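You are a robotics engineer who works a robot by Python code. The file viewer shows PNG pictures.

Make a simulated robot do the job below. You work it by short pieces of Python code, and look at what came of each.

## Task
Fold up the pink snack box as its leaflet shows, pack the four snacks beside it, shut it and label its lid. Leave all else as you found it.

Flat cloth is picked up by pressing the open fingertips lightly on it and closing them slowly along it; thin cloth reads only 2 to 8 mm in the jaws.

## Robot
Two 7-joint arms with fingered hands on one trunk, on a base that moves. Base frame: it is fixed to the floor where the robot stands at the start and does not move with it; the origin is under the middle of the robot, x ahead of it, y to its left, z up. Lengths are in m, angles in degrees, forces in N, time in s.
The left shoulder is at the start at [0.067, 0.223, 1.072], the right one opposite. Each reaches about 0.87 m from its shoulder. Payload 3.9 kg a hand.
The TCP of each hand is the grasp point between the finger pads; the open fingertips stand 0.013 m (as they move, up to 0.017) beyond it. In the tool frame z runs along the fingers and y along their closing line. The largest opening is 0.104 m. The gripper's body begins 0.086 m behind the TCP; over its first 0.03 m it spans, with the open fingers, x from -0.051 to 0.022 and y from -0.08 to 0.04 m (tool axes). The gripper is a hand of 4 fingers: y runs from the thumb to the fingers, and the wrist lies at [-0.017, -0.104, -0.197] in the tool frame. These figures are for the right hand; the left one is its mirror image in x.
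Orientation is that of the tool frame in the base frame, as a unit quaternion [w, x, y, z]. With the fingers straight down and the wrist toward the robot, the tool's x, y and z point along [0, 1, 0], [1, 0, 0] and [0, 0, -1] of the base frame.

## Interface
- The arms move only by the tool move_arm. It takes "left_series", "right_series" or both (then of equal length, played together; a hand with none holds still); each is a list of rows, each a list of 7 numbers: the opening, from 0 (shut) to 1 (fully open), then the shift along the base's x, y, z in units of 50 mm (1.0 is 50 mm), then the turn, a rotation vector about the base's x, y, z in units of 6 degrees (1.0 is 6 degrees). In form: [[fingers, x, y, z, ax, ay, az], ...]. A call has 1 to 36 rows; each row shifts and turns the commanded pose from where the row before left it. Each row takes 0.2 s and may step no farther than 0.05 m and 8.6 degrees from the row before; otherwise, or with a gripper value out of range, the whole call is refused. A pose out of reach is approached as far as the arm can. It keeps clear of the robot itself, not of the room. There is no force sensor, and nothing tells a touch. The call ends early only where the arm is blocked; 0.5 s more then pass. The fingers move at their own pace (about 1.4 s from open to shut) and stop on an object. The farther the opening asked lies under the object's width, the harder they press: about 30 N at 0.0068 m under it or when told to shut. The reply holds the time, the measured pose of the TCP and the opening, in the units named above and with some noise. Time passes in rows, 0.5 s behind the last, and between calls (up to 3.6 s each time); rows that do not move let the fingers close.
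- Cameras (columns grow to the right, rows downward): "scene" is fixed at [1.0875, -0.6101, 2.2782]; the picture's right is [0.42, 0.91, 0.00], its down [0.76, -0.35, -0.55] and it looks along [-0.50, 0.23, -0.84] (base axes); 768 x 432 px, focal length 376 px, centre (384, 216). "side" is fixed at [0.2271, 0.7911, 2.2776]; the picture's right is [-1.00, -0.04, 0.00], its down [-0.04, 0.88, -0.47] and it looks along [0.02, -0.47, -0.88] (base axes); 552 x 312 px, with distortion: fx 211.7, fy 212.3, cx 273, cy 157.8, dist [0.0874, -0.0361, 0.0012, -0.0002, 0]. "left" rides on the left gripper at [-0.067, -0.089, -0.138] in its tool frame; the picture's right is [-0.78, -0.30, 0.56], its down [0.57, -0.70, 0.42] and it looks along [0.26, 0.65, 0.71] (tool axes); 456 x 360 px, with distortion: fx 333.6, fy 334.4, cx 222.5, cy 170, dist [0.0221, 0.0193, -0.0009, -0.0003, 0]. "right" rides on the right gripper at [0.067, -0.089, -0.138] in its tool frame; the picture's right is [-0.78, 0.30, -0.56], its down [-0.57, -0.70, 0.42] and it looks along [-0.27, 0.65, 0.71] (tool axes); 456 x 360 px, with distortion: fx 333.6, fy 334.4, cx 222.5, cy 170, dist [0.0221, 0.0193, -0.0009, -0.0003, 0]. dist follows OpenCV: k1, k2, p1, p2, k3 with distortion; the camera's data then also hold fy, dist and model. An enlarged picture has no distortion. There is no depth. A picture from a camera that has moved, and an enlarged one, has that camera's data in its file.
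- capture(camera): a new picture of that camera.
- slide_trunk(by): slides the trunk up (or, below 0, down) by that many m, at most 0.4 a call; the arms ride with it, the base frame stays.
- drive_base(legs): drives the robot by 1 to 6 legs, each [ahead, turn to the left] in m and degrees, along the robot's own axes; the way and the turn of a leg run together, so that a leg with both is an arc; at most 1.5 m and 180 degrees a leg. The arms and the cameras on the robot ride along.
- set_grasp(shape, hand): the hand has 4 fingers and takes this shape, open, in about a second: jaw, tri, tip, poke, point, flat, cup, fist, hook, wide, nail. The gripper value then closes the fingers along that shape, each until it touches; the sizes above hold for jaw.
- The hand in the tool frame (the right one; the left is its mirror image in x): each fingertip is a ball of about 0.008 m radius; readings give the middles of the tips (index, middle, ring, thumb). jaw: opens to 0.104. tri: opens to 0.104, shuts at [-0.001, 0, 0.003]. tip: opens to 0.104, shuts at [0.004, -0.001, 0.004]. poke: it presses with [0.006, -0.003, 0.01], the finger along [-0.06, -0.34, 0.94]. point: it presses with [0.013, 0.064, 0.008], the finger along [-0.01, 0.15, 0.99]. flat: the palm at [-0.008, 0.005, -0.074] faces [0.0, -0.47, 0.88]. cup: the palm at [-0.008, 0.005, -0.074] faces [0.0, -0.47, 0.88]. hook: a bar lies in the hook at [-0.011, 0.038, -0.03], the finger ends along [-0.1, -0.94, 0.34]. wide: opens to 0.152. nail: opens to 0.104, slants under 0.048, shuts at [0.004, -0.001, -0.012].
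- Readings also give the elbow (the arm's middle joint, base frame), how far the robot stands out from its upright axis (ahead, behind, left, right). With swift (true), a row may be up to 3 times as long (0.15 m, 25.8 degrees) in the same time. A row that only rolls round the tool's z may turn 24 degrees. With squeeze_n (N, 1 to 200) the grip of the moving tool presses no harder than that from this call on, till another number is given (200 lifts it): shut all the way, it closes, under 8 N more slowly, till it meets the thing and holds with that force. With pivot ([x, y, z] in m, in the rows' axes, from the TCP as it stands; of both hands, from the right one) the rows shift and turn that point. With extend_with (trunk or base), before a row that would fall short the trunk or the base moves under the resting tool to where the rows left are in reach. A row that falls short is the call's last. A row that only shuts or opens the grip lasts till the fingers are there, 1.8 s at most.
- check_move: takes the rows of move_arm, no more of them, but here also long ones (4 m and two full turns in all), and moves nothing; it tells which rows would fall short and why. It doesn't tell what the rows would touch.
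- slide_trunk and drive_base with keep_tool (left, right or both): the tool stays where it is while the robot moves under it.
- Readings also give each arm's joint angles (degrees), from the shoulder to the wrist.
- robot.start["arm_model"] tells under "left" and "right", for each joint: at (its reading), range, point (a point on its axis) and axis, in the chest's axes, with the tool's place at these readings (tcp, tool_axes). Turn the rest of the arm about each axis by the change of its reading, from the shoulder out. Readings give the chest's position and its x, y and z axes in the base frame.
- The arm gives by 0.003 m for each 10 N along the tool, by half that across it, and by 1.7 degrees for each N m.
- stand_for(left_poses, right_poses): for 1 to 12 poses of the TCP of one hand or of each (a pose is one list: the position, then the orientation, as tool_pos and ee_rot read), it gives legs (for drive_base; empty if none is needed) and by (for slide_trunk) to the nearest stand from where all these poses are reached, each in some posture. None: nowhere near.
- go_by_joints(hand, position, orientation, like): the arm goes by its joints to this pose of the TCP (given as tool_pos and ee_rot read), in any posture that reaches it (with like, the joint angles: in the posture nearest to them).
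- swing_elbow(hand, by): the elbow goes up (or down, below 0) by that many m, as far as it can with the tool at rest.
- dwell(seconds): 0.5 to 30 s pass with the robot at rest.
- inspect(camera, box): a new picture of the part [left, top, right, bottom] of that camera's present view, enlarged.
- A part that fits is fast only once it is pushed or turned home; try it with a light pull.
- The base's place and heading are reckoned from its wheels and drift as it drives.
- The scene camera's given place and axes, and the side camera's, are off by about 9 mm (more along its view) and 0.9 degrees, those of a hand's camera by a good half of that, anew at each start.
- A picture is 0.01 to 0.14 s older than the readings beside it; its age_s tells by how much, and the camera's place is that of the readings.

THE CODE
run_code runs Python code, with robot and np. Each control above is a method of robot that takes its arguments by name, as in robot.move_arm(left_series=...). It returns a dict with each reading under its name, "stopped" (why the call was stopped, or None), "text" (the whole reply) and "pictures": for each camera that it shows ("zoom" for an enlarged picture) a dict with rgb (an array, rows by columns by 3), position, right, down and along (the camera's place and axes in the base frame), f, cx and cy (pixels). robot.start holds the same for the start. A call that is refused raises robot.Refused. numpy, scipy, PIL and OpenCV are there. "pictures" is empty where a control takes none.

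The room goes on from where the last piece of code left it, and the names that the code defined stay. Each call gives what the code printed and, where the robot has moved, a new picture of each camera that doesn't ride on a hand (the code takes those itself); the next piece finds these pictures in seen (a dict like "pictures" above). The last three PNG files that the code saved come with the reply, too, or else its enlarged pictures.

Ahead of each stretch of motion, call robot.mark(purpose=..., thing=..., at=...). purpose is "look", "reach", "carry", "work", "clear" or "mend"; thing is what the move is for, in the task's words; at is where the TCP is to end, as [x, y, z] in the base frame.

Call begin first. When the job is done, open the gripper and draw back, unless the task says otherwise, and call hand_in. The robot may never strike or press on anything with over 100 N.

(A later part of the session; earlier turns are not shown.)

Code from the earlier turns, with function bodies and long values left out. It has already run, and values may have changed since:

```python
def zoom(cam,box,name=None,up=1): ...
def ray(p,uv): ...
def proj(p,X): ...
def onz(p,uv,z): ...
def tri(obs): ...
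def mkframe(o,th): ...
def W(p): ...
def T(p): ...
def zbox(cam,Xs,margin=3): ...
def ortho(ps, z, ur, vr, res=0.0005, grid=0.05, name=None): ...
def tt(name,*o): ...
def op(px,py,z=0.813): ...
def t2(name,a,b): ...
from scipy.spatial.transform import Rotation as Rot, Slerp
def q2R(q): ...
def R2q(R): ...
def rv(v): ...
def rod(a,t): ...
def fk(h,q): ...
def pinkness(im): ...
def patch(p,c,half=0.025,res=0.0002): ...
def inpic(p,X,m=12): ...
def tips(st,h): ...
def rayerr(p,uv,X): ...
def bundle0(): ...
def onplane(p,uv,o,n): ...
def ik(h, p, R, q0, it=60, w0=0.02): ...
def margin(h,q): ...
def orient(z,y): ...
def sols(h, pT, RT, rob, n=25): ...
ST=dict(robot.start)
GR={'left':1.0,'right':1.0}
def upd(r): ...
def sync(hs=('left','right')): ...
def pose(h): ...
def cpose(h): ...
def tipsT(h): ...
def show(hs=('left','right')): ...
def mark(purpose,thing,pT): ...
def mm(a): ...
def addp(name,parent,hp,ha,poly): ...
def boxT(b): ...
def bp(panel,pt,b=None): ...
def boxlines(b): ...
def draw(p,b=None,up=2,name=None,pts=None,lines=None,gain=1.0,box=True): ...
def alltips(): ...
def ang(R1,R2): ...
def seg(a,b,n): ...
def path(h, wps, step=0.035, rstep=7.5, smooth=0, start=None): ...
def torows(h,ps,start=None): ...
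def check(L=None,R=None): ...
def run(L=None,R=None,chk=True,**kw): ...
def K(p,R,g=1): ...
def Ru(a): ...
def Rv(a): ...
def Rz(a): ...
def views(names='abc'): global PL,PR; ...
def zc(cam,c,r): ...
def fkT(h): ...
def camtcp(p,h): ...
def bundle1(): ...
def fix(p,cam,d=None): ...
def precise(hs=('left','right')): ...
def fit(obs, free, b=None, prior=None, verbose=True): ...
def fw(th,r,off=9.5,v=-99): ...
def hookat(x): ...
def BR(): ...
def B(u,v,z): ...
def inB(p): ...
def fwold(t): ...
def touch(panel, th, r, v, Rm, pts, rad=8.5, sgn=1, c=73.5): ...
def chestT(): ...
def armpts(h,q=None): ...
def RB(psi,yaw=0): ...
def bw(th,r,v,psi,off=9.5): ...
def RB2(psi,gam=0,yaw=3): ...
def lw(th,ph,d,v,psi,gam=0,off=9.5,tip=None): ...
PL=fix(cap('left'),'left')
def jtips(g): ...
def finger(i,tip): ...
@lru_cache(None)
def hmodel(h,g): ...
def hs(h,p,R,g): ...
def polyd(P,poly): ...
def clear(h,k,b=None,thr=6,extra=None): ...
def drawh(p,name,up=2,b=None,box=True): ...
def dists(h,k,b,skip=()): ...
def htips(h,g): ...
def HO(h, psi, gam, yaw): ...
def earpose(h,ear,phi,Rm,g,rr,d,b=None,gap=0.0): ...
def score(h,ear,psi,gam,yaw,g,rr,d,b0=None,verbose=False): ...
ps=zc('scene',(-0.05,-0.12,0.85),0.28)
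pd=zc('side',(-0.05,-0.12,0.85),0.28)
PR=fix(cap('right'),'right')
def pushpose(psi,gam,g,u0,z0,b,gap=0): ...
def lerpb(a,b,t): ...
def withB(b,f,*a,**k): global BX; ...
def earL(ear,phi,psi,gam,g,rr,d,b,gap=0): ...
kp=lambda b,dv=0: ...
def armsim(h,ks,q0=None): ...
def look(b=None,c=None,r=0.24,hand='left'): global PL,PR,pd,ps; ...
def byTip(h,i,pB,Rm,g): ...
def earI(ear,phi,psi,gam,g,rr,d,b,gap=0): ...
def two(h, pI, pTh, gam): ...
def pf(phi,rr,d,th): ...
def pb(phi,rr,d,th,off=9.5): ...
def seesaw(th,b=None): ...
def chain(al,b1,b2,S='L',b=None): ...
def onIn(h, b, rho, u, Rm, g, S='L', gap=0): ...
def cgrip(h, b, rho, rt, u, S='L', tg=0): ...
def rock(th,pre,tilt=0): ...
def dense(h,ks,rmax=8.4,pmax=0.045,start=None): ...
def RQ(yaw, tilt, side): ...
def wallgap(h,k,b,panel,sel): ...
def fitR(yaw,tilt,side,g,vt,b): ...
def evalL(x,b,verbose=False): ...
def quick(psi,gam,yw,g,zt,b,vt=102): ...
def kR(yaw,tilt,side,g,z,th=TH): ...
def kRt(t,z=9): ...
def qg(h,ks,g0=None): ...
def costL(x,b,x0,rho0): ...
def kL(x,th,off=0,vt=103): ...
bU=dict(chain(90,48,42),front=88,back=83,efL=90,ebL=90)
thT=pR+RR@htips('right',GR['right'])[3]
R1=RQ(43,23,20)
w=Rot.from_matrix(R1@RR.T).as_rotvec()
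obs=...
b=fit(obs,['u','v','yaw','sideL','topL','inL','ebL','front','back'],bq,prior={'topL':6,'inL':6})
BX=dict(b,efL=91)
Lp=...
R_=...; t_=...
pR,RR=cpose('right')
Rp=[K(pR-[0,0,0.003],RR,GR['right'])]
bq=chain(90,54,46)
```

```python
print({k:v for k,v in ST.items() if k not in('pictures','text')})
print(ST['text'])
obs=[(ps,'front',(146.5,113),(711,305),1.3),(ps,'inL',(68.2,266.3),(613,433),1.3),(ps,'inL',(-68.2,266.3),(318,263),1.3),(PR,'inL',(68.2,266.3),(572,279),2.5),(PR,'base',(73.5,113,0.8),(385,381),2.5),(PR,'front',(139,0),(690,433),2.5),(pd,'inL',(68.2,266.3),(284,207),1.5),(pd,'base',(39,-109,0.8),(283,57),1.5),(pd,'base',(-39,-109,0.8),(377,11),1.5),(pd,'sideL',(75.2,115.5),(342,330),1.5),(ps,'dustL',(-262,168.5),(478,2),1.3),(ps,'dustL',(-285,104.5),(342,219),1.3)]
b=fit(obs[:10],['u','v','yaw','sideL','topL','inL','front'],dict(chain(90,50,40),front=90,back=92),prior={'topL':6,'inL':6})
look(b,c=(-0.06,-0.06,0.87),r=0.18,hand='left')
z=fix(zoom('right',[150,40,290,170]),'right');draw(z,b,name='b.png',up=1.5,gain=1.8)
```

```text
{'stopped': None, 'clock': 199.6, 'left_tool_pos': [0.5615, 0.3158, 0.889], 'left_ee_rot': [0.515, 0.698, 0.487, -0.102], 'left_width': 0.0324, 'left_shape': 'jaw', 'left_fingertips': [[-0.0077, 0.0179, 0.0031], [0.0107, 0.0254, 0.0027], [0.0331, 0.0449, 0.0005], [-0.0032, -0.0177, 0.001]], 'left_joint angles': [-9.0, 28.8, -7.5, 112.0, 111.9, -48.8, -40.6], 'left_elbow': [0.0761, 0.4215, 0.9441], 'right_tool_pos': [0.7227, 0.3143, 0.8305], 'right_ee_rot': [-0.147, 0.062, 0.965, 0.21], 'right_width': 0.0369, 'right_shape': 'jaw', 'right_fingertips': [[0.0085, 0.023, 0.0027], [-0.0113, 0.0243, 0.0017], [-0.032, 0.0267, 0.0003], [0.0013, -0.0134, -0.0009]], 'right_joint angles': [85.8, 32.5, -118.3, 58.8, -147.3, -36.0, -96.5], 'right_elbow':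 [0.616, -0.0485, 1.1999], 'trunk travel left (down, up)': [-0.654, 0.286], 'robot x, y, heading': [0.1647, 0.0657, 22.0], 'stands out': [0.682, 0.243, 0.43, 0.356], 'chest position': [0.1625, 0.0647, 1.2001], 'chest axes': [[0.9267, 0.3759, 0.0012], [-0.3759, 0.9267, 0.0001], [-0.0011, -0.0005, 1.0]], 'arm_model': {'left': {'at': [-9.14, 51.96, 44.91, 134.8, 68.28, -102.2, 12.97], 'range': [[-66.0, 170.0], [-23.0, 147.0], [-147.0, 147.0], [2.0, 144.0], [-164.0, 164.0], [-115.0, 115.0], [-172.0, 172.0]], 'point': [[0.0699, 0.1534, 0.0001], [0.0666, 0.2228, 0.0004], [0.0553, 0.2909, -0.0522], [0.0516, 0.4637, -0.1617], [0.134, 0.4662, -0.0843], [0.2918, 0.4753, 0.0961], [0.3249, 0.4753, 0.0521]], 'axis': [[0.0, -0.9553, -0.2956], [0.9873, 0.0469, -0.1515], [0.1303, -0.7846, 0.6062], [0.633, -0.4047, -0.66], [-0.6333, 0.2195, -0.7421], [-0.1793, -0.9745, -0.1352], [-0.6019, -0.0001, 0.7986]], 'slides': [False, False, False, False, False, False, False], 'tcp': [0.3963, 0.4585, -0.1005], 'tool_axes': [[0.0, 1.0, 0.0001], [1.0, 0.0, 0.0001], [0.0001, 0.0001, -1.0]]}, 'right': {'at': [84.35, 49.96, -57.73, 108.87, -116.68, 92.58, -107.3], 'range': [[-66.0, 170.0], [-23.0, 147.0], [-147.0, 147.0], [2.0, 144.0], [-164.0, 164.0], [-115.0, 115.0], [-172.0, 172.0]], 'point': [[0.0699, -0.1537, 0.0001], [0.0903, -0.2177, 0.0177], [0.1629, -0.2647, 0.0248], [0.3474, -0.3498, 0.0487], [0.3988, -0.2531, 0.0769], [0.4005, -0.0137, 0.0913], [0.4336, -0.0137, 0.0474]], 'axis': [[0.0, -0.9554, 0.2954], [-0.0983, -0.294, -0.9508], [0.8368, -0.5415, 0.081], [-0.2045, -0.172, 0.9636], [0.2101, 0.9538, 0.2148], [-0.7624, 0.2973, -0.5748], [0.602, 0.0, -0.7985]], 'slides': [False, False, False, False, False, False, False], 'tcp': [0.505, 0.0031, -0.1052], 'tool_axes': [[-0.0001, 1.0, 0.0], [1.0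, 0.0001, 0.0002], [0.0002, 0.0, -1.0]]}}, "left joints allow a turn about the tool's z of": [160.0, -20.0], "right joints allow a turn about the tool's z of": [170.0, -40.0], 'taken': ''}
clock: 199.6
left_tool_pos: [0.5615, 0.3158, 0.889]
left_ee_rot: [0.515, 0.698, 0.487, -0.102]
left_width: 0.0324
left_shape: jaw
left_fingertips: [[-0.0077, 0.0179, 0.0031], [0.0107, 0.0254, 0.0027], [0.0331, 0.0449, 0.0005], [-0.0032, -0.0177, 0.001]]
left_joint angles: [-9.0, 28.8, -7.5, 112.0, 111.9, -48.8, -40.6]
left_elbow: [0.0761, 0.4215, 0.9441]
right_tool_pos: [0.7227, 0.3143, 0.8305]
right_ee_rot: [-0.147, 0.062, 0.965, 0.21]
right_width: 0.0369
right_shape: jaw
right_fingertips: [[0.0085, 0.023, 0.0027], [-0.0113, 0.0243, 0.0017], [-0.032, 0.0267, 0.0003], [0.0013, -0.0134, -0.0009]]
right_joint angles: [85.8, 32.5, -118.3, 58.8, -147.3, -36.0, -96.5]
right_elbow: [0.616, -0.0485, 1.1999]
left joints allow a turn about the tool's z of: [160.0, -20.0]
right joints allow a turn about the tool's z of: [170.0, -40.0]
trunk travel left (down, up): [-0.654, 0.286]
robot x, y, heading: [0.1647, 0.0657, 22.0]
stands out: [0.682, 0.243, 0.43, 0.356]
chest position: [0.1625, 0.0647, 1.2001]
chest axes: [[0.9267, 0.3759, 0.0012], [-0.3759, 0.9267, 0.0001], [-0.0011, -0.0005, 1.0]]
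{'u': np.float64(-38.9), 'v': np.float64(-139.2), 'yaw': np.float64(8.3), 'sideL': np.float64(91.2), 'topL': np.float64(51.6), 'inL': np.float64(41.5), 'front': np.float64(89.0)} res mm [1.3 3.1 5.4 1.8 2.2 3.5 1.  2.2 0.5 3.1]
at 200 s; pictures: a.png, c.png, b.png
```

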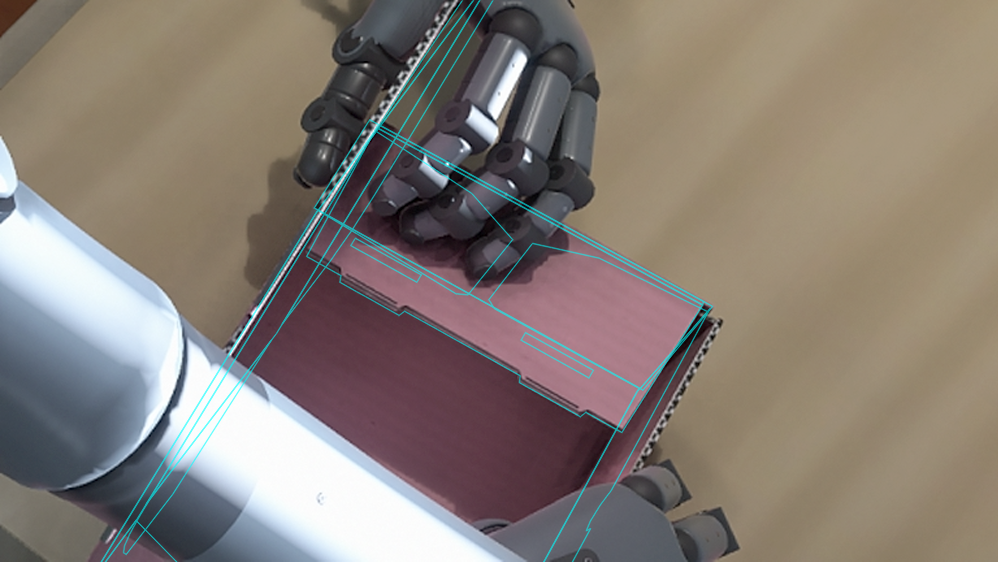

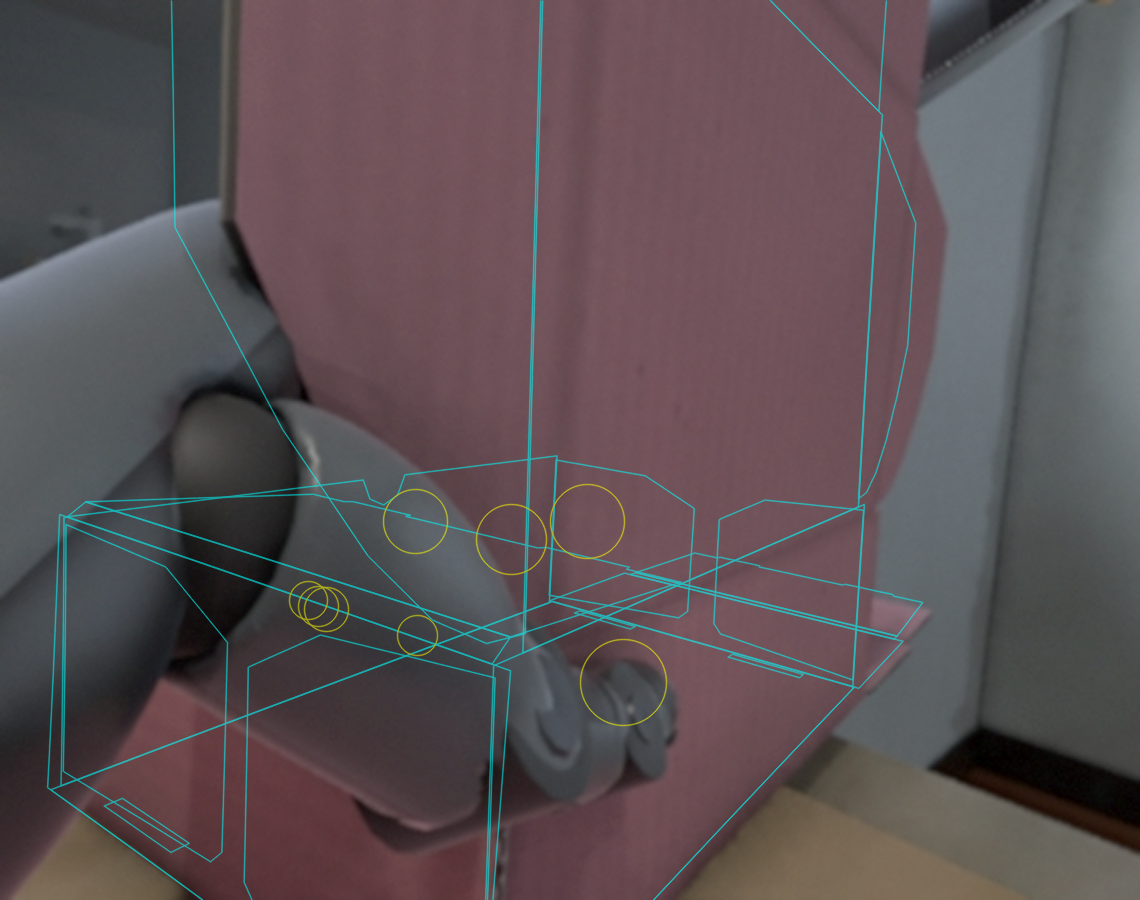

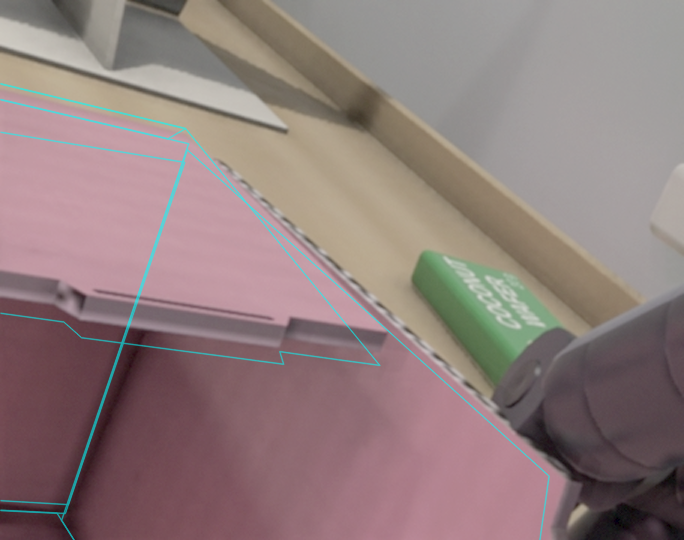

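```python
upd(robot.dwell(seconds=0.5));show();print(ST['left_fingertips'],ST['right_fingertips'])
look(b,c=(-0.06,-0.06,0.87),r=0.18,hand='right')
```

```text
t 200.8 stopped None robot [0.1648, 0.0657, 22.1] chest [0.1609, 0.0664, 1.2016]
left jaw p [-0.1143 -0.0655  0.8906] err mm [0.6 1.  2.3] rot err [ 0.2 -0.4  0.1] w 0.0375 q [-8.8, 28.7, -7.5, 111.9, 111.8, -48.6, -40.7] elb [-0.53  0.21  0.94]
   tips [[-102.2, -79.8, 910.3], [-87.1, -72.8, 898.9], [-58.9, -67.4, 897.0], [-132.9, -62.1, 873.9]]
right jaw p [ 0.0318 -0.1231  0.8388] err mm [ 1.2  3.5 11.8] rot err [ 0.2 -0.3 -0. ] w 0.056 q [86.3, 32.4, -118.0, 58.8, -147.2, -36.5, -96.2] elb [-0.2  -0.43  1.21]
   tips [[38.6, -92.2, 851.0], [56.4, -100.6, 844.7], [75.3, -111.2, 841.4], [14.3, -145.6, 825.2]]
[[-0.0093, 0.0251, 0.0043], [0.0107, 0.027, 0.0036], [0.0331, 0.0449, 0.0005], [-0.0008, -0.025, 0.0038]] [[0.0103, 0.032, 0.0042], [-0.0104, 0.032, 0.0041], [-0.0319, 0.0319, 0.0001], [0.0019, -0.0314, 0.002]]
at 201 s; pictures: scene, side, a.png, b.png, c.png
```

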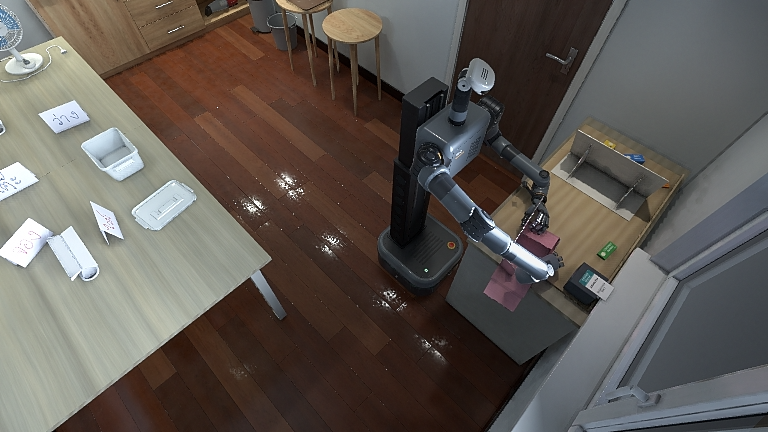

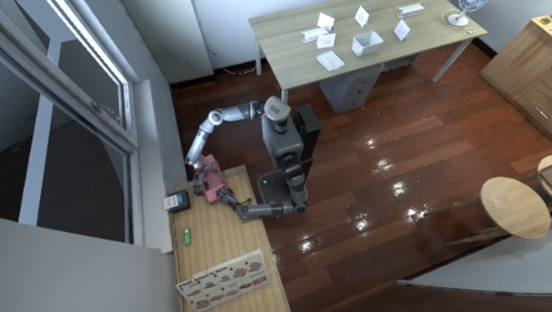

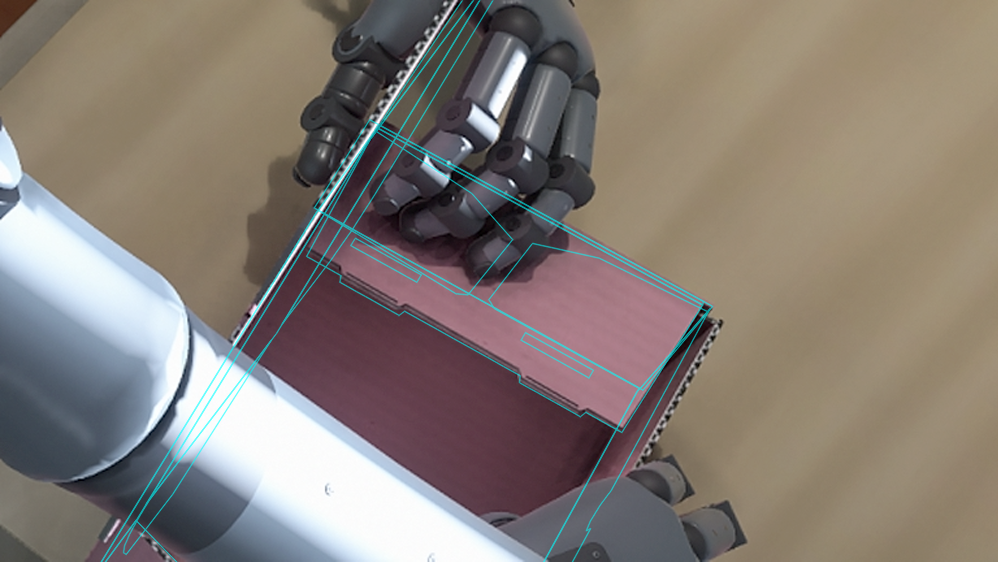

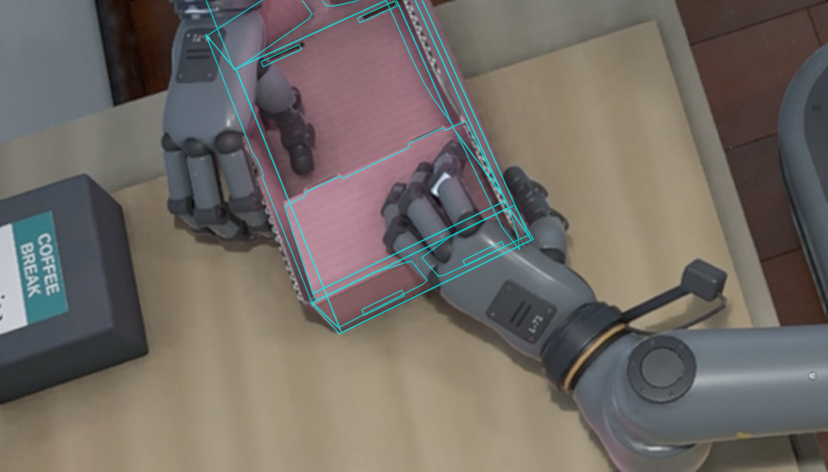

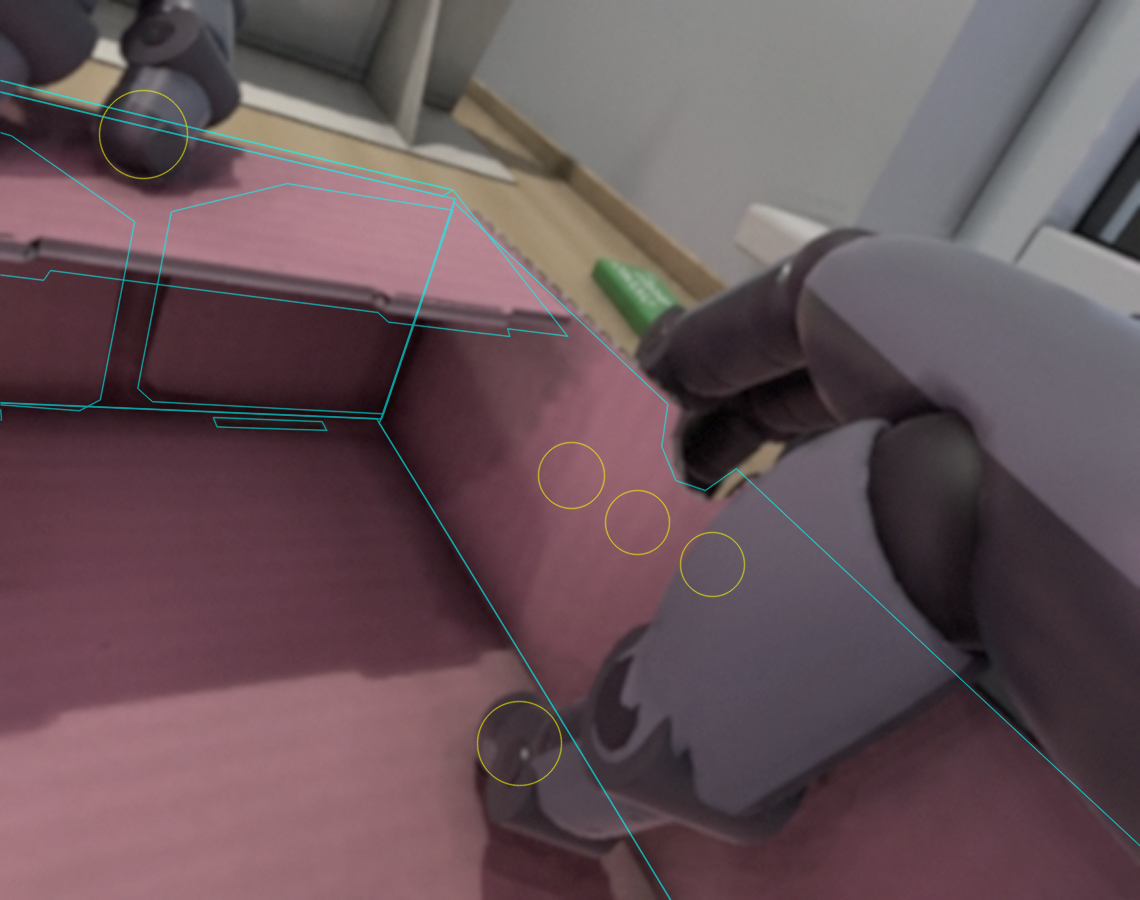

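```python
obs=[(ps,'front',(146.5,113),(719,321),1.3),(ps,'inL',(68.2,266.3),(621,427),1.3),(PR,'inL',(68.2,266.3),(571,322),2.5),(PR,'base',(73.5,113,0.8),(385,423),2.5),(PR,'front',(139,0),(708,492),2.5),(pd,'inL',(68.2,266.3),(286,203),1.5),(pd,'inL',(-68.2,266.3),(460,120),1.5),(pd,'base',(39,-109,0.8),(283,52),1.5),(pd,'base',(-39,-109,0.8),(379,9),1.5),(pd,'sideL',(75.2,115.5),(339,331),1.5),(pd,'front',(146.5,113),(304,302),1.5)]
BX=fit(obs,['u','v','yaw','sideL','topL','inL','front'],dict(b,back=88),prior={'topL':6,'inL':6})
pL,RL=cpose('left');rg=inB(pL+RL@htips('left',0.7)[2]);print('ring cmd',np.round(rg,1),np.round(inB(tipsT('left'))))
R_,t_=boxT(BX)['inL'];print(np.round((tipsT('left')-t_)@R_*1000,1))
seq=[((-8,74,81),(46,27,18)),((-6,72,81),(44,31,24)),((-4,69,81.5),(39,36,26)),((-2,67,82),(33,40,22)),((1,65,82),(27,43,17)),((4,63,82.5),(20,45,12)),((7,62,83),(13,46,7)),((10,61,83.5),(6,46.5,3)),((12,60,84),(0,46.5,0))]
Lt=[byTip('left',2,p,HO('left',*o),0.74) for p,o in seq];pr=K(pL,RL)
bb=dict(chain(90,52,42),back=81)
for k in Lt:
    print(round(ang(pr[1],k[1]),1),np.round(inB(k[0]+htips('left',.74)@k[1].T)).astype(int).tolist(),clear('left',k,bb,5,extra=K(*pose('right'),GR['right'])));pr=k
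```

```text
{'u': np.float64(-39.6), 'v': np.float64(-141.4), 'yaw': np.float64(7.8), 'sideL': np.float64(89.6), 'topL': np.float64(51.1), 'inL': np.float64(41.1), 'front': np.float64(84.8)} res mm [0.5 0.7 0.2 1.1 2.9 1.8 3.5 0.7 0.6 1.3 0.9]
ring cmd [-10.2  75.6  80.7] [[-54.  69.  97.]
 [-38.  74.  85.]
 [ -9.  76.  84.]
 [-82.  91.  60.]]
[[-53.7 236.5 -20.6]
 [-37.8 232.   -9.1]
 [ -9.1 230.5  -7.2]
 [-81.7 215.9  16.4]]
12.1 [[-43, 67, 107], [-26, 68, 93], [-8, 74, 81], [-88, 118, 44]] ['back/thumbtip -0', 'ebL/thumbtip 0', 'sideL/thumbtip 4', 'inL/ringtip -3']
8.2 [[-43, 68, 105], [-25, 67, 92], [-6, 72, 81], [-78, 127, 42]] ['sideL/thumbtip 3', 'inL/ringtip -3']
8.1 [[-44, 68, 102], [-24, 66, 90], [-4, 69, 82], [-67, 132, 38]] ['inL/ringtip -2']
6.2 [[-43, 65, 98], [-23, 63, 89], [-2, 67, 82], [-61, 131, 35]] ['inL/ringtip -1']
5.5 [[-42, 62, 94], [-21, 61, 87], [1, 65, 82], [-54, 129, 31]] ['sideL/thumbtip 4', 'inL/ringtip -1']
5.4 [[-40, 60, 90], [-18, 59, 85], [4, 63, 83], [-46, 127, 27]] ['sideL/thumbtip 3', 'inL/ringtip -0']
5.0 [[-37, 58, 87], [-15, 58, 84], [7, 62, 83], [-38, 126, 24]] ['sideL/thumbtip 2', 'inL/ringtip 0']
5.0 [[-34, 58, 84], [-12, 57, 82], [10, 61, 84], [-29, 126, 21]] ['sideL/thumbtip 2', 'inL/midtip -0']
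4.3 [[-32, 58, 81], [-10, 57, 81], [12, 60, 84], [-21, 126, 18]] ['sideL/thumbtip 2', 'inL/idxtip -2']
at 201 s; pictures: none, as the robot has not moved
```

```python
Lt2=Lt[:-2]+[byTip('left',2,(10,61,83),HO('left',6,46.5,3),0.74),byTip('left',2,(12,60,84.5),HO('left',0,47,0),0.74)]
mark('work','left side wall of the pink snack box, take it between thumb and fingers',Lt2[-1][0])
ok=run(L=dense('left',Lt2));show();print(ST['left_fingertips']);look(bb,c=(-0.06,-0.06,0.87),r=0.18,hand='right');draw(PL,bb,name='b.png',up=2.5,gain=1.4,pts=alltips())
```

```text
t 203.3 stopped None robot [0.1648, 0.0657, 22.0] chest [0.1609, 0.0664, 1.2019]
left jaw p [-0.0729 -0.051   0.8672] err mm [0.4 0.2 0.9] rot err [-0.1 -0.3  0.1] w 0.0762 q [9.6, 30.9, -9.1, 97.4, 108.0, -70.3, -75.0] elb [-0.43  0.22  0.96]
   tips [[-78.7, -90.1, 896.7], [-57.0, -86.8, 897.3], [-34.5, -81.2, 898.6], [-77.8, -17.0, 833.6]]
right jaw p [ 0.0289 -0.1229  0.8359] err mm [-1.8  3.7  8.9] rot err [ 0.   0.1 -0.3] w 0.056 q [86.0, 32.4, -118.2, 59.0, -147.1, -36.3, -96.2] elb [-0.2  -0.42  1.2 ]
   tips [[35.9, -92.0, 848.0], [53.6, -100.4, 841.6], [72.4, -111.2, 838.2], [12.0, -147.7, 824.4]]
[[-0.011, 0.0479, 0.0044], [0.011, 0.048, 0.0038], [0.034, 0.047, 0.0013], [-0.0004, -0.048, 0.001]]
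at 203 s; pictures: scene, side, a.png, c.png, b.png
```

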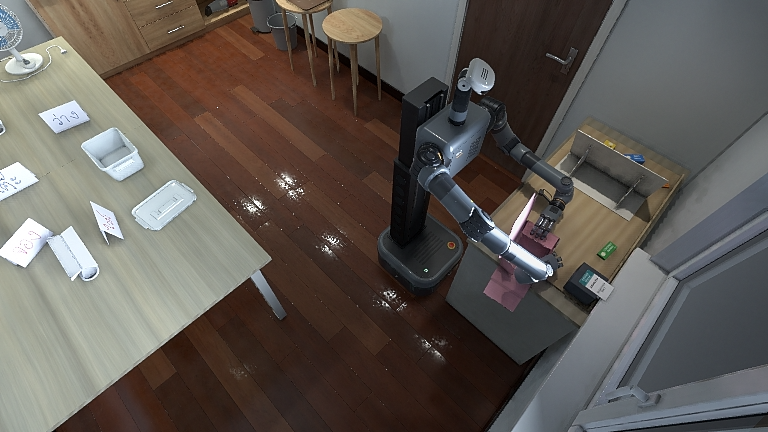

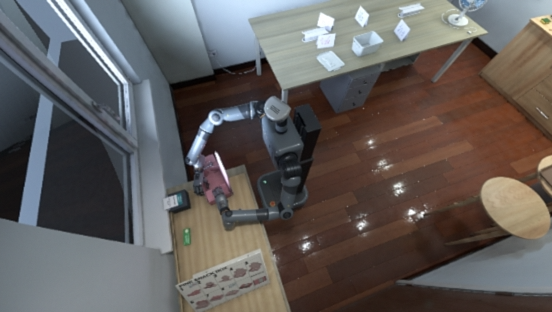

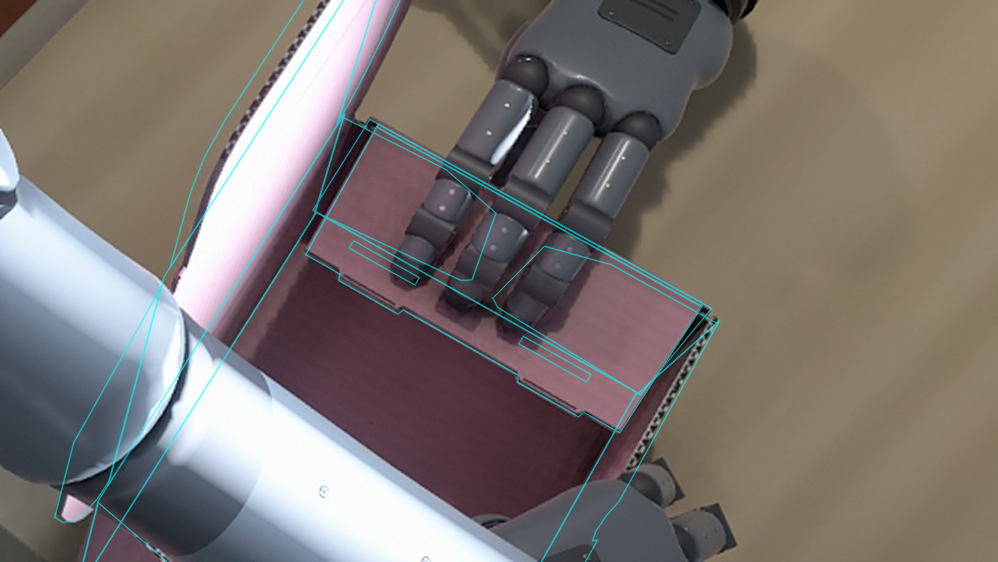

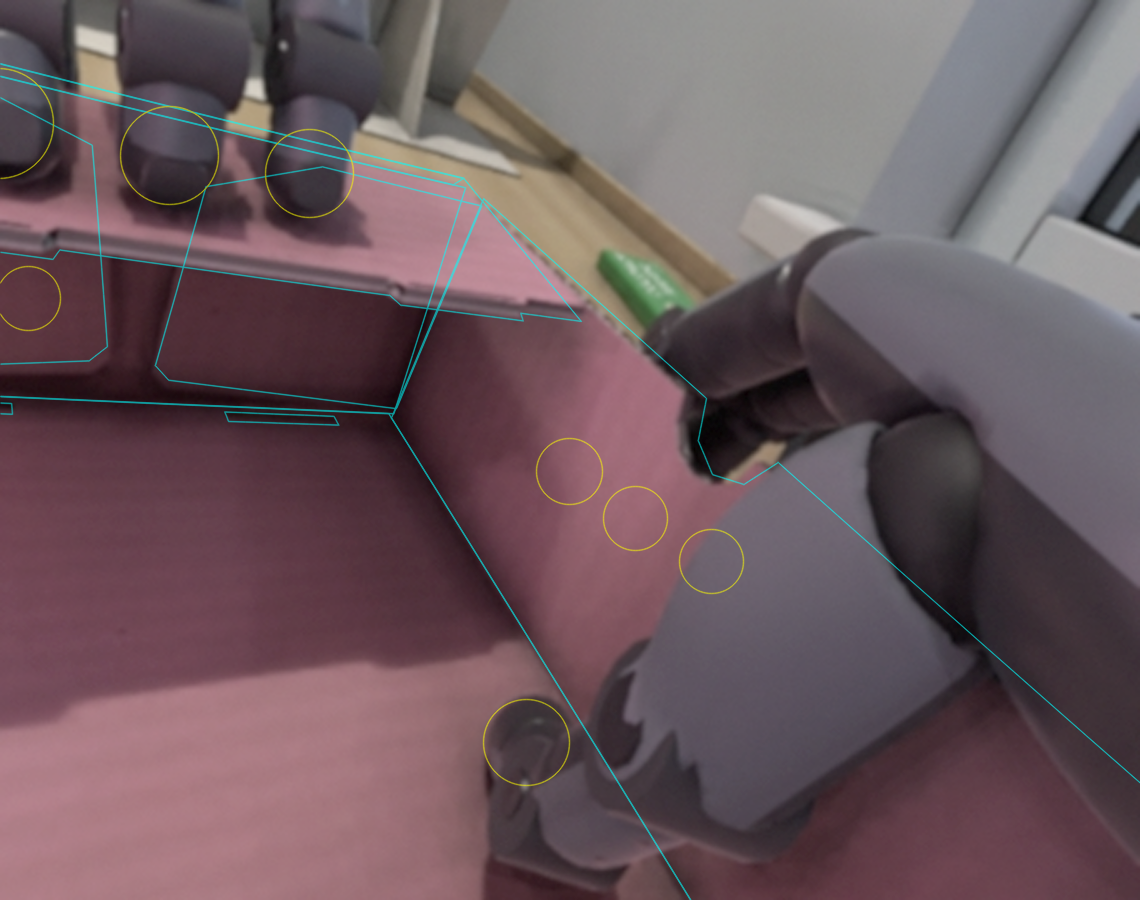

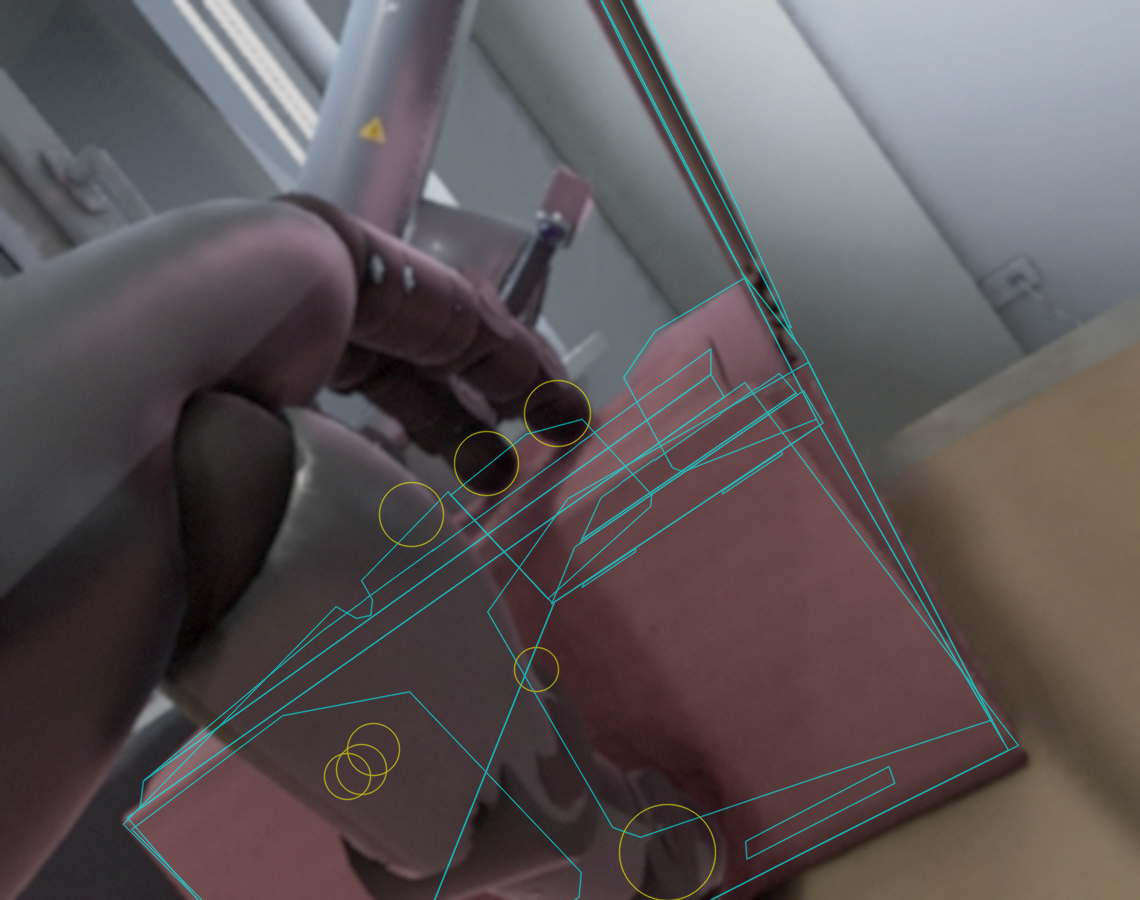

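```python
BX.update(back=82,sideL=90,efL=90,ebL=90)
CF=[(90,58,47,52,27),(90,63,54,51,33),(90,68,61,50,36),(90,73,68,49,36)]
Lc=[]
for al,b1,b2,rho,rt in CF:
    b_=chain(al,b1,b2);k,gam=cgrip('left',b_,rho,rt,-20,tg=0.5);Lc.append(k);print(al+b1+b2,round(gam),round(k[2],3),np.round(inB(k[0])),clear('left',k,b_,5,extra=K(*pose('right'),GR['right'])))
Lc=dense('left',Lc);g_=np.interp(np.arange(1,len(Lc)+1),[0,len(Lc)],[0,1])
def dense2(h,ks,rmax=8.4,pmax=0.045,start=None):
    cur=start or (*cpose(h),GR[h]);out=[]
    for k in ks:
        n=max(1,int(np.ceil(max(ang(cur[1],k[1])/rmax,np.linalg.norm(k[0]-cur[0])/pmax)-1e-9)))
        out+=seg(cur,k,n);cur=k
    return out
Lc=dense2('left',[cgrip('left',chain(al,b1,b2),rho,rt,-20,tg=0.5)[0] for al,b1,b2,rho,rt in CF]);print([round(k[2],3) for k in Lc])
mark('work','left inner wall of the pink snack box, roll it down inside',Lc[-1][0])
ok=run(L=Lc);show();print(ST['left_fingertips']);bq=chain(90,73,68);look(bq,c=(-0.06,-0.06,0.87),r=0.18,hand='right');draw(PL,bq,name='b.png',up=2.5,gain=1.4,pts=alltips())
```

```text
195 55 0.626 [-20.  93.  52.] ['ebL/thumbtip 4', 'sideL/thumbtip 1', 'inL/idxtip 0']
207 65 0.523 [-20.  94.  50.] ['ebL/thumbtip 4', 'sideL/thumbtip 1', 'inL/idxtip 0']
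219 74 0.437 [-20.  96.  47.] ['ebL/thumbtip 4', 'sideL/thumbtip 1', 'inL/idxtip 0']
231 81 0.359 [-20.  99.  43.] ['ebL/thumbtip 4', 'sideL/thumbtip 1', 'inL/idxtip 0']
[np.float64(0.626), np.float64(0.574), np.float64(0.523), np.float64(0.48), np.float64(0.437), np.float64(0.359)]
t 205.0 stopped None robot [0.1648, 0.0657, 22.0] chest [0.1612, 0.066, 1.2019]
left jaw p [-0.0724 -0.0468  0.8584] err mm [ 0.4 -0.6  2. ] rot err [-0.  -0.4 -0.3] w 0.0536 q [20.2, 41.3, -26.1, 109.4, 79.2, -70.0, -45.0] elb [-0.39  0.25  1.  ]
   tips [[-77.6, -85.1, 860.8], [-56.6, -82.4, 860.8], [-36.6, -74.6, 864.3], [-76.3, -17.9, 852.0]]
right jaw p [ 0.0286 -0.1232  0.8358] err mm [-2.   3.3  8.8] rot err [ 0.3  0.1 -0.3] w 0.056 q [86.0, 32.4, -118.2, 59.1, -147.1, -36.3, -96.2] elb [-0.21 -0.42  1.2 ]
   tips [[35.6, -92.4, 848.1], [53.4, -100.8, 841.6], [72.2, -111.5, 838.1], [11.5, -146.9, 825.4]]
[[-0.0102, 0.0372, 0.0035], [0.011, 0.0372, 0.0037], [0.0319, 0.0327, -0.0004], [-0.0002, -0.0298, 0.0016]]
at 205 s; pictures: scene, side, a.png, c.png, b.png
```

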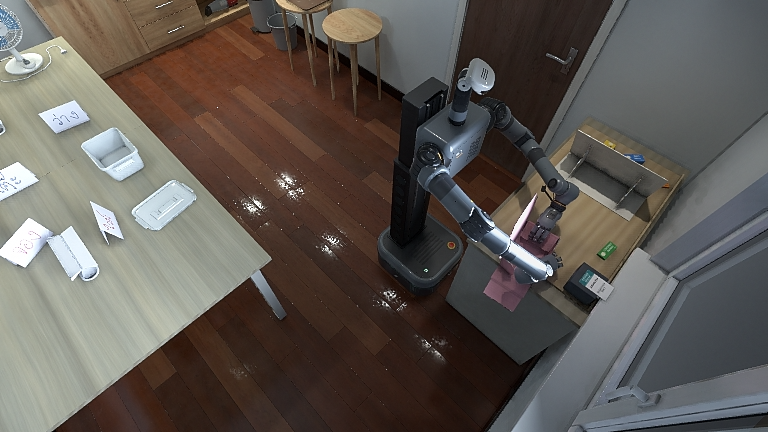

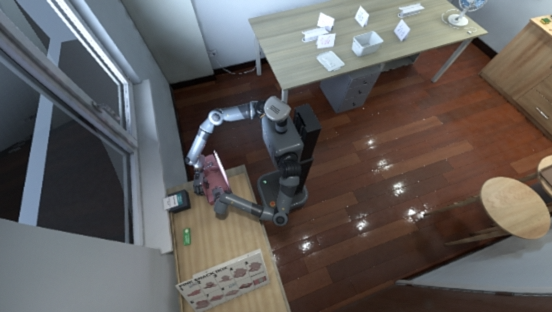

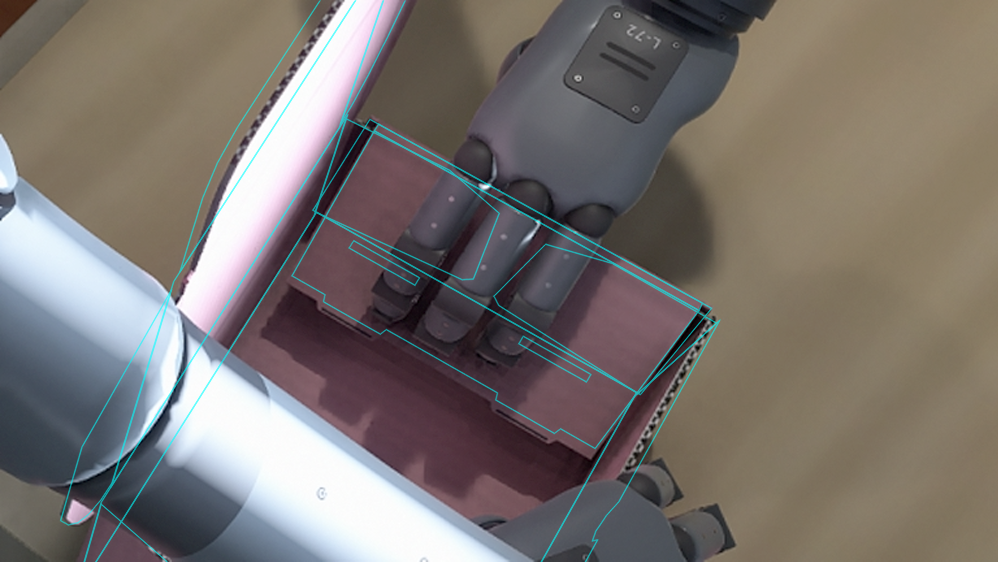

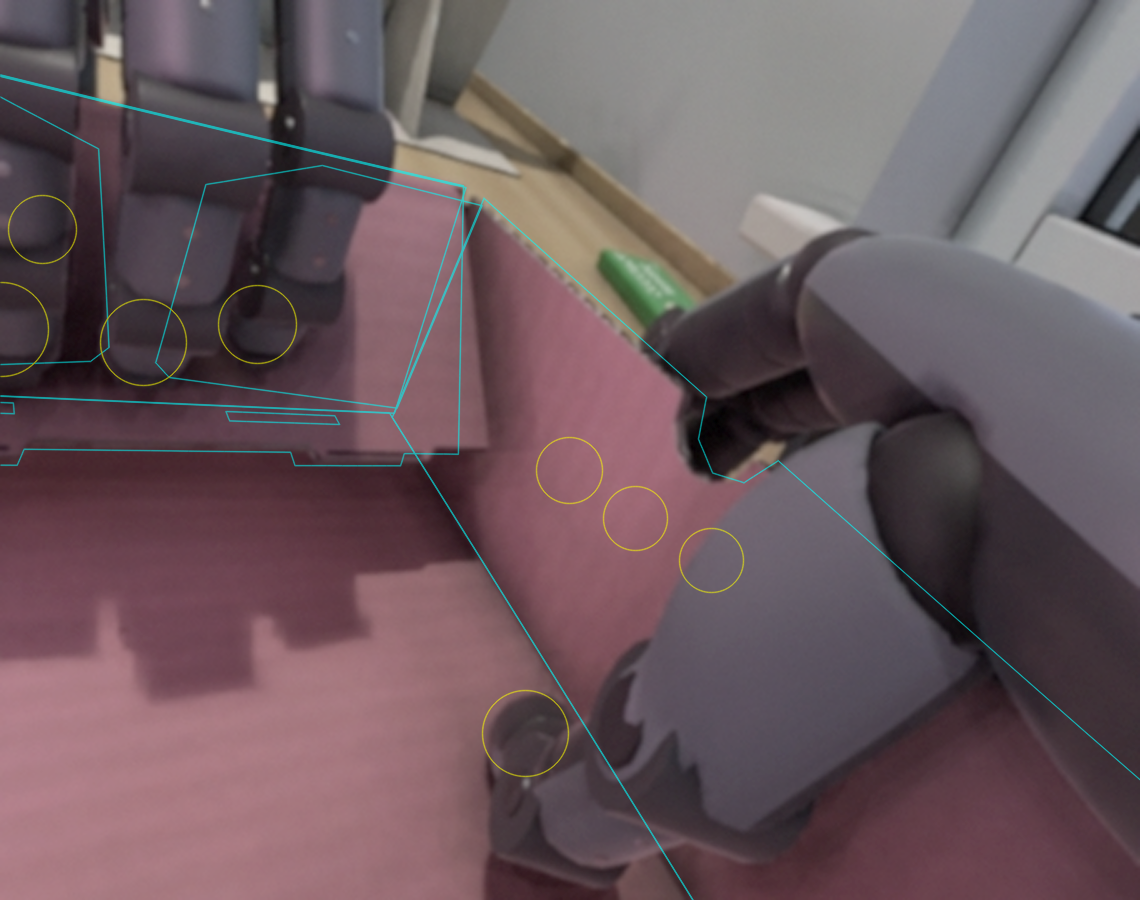

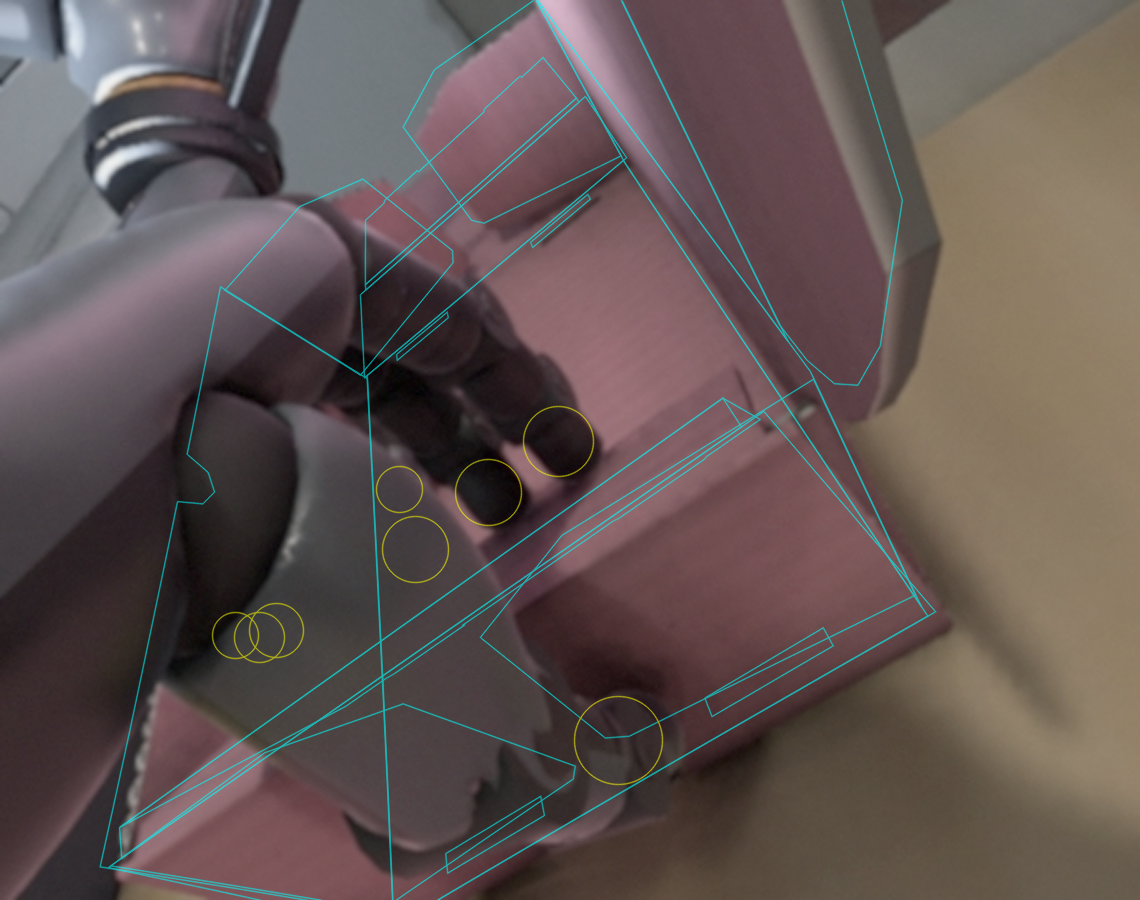

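```python
CF=[(90,75,72,48.5,35),(90,77,76,48,34),(90,79,80,47.5,33),(90,81,83,47,32),(90,83,86,47,31),(90,85,89,47,30),(90,87,92,47,29)]
Lc=[cgrip('left',chain(al,b1,b2),rho,rt,-20,tg=0.5)[0] for al,b1,b2,rho,rt in CF]
print([(round(k[2],3),np.round(inB(k[0]),1).tolist()) for k in Lc])
gs=[0.32,0.28,0.24,0.20,0.16,0.12,0.0]
Lc=[(k[0],k[1],g) for k,g in zip(Lc,gs)];Lc+=[Lc[-1]]*3
mark('work','left inner wall of the pink snack box, press it out against the ears',Lc[-1][0])
ok=run(L=Lc);show();print(ST['text'][:300]);print(ST['left_fingertips']);bq=chain(90,88,92);look(bq,c=(-0.06,-0.06,0.87),r=0.18,hand='right');draw(PL,bq,name='b.png',up=2.5,gain=1.4,pts=alltips())
```

```text
[(0.319, [-20.0, 100.5, 40.6]), (0.278, [-20.0, 102.5, 38.6]), (0.235, [-20.0, 104.5, 36.8]), (0.198, [-20.0, 106.3, 35.4]), (0.162, [-20.0, 108.1, 33.9]), (0.124, [-20.0, 110.0, 32.7]), (0.084, [-20.0, 111.9, 31.5])]
t 207.9 stopped None robot [0.1648, 0.0657, 22.0] chest [0.1612, 0.0662, 1.2019]
left jaw p [-0.0737 -0.0328  0.8463] err mm [0.9 0.4 1.3] rot err [-0.2 -0.3 -0.3] w 0.0287 q [24.0, 42.6, -31.6, 109.5, 72.1, -74.1, -39.0] elb [-0.37  0.25  1.01]
   tips [[-79.9, -55.7, 842.6], [-60.2, -52.9, 842.7], [-39.0, -52.5, 845.4], [-75.3, -17.0, 845.5]]
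right jaw p [ 0.0285 -0.1231  0.8356] err mm [-2.2  3.5  8.6] rot err [ 0.1  0.2 -0.2] w 0.056 q [86.0, 32.4, -118.2, 59.1, -147.1, -36.3, -96.2] elb [-0.21 -0.42  1.2 ]
   tips [[35.5, -92.2, 847.7], [53.3, -100.6, 841.2], [72.0, -111.3, 837.8], [12.6, -147.0, 824.3]]
clock: 207.9
left_tool_pos: [0.5898, 0.3636, 0.8463]
left_ee_rot: [-0.011, 0.967, 0.255, 0.0]
left_width: 0.0287
left_shape: jaw
left_fingertips: [[-0.0092, 0.022, 0.0032], [0.0107, 0.0218, 0.0032], [0.0318, 0.0241, 0.0006], [0.0004, -0.0158, 0.0011]]
left_joint angles: [24.0, 42.6, -31.6, 109.5, 72
[[-0.0092, 0.022, 0.0032], [0.0107, 0.0218, 0.0032], [0.0318, 0.0241, 0.0006], [0.0004, -0.0158, 0.0011]]
at 208 s; pictures: scene, side, a.png, c.png, b.png
```

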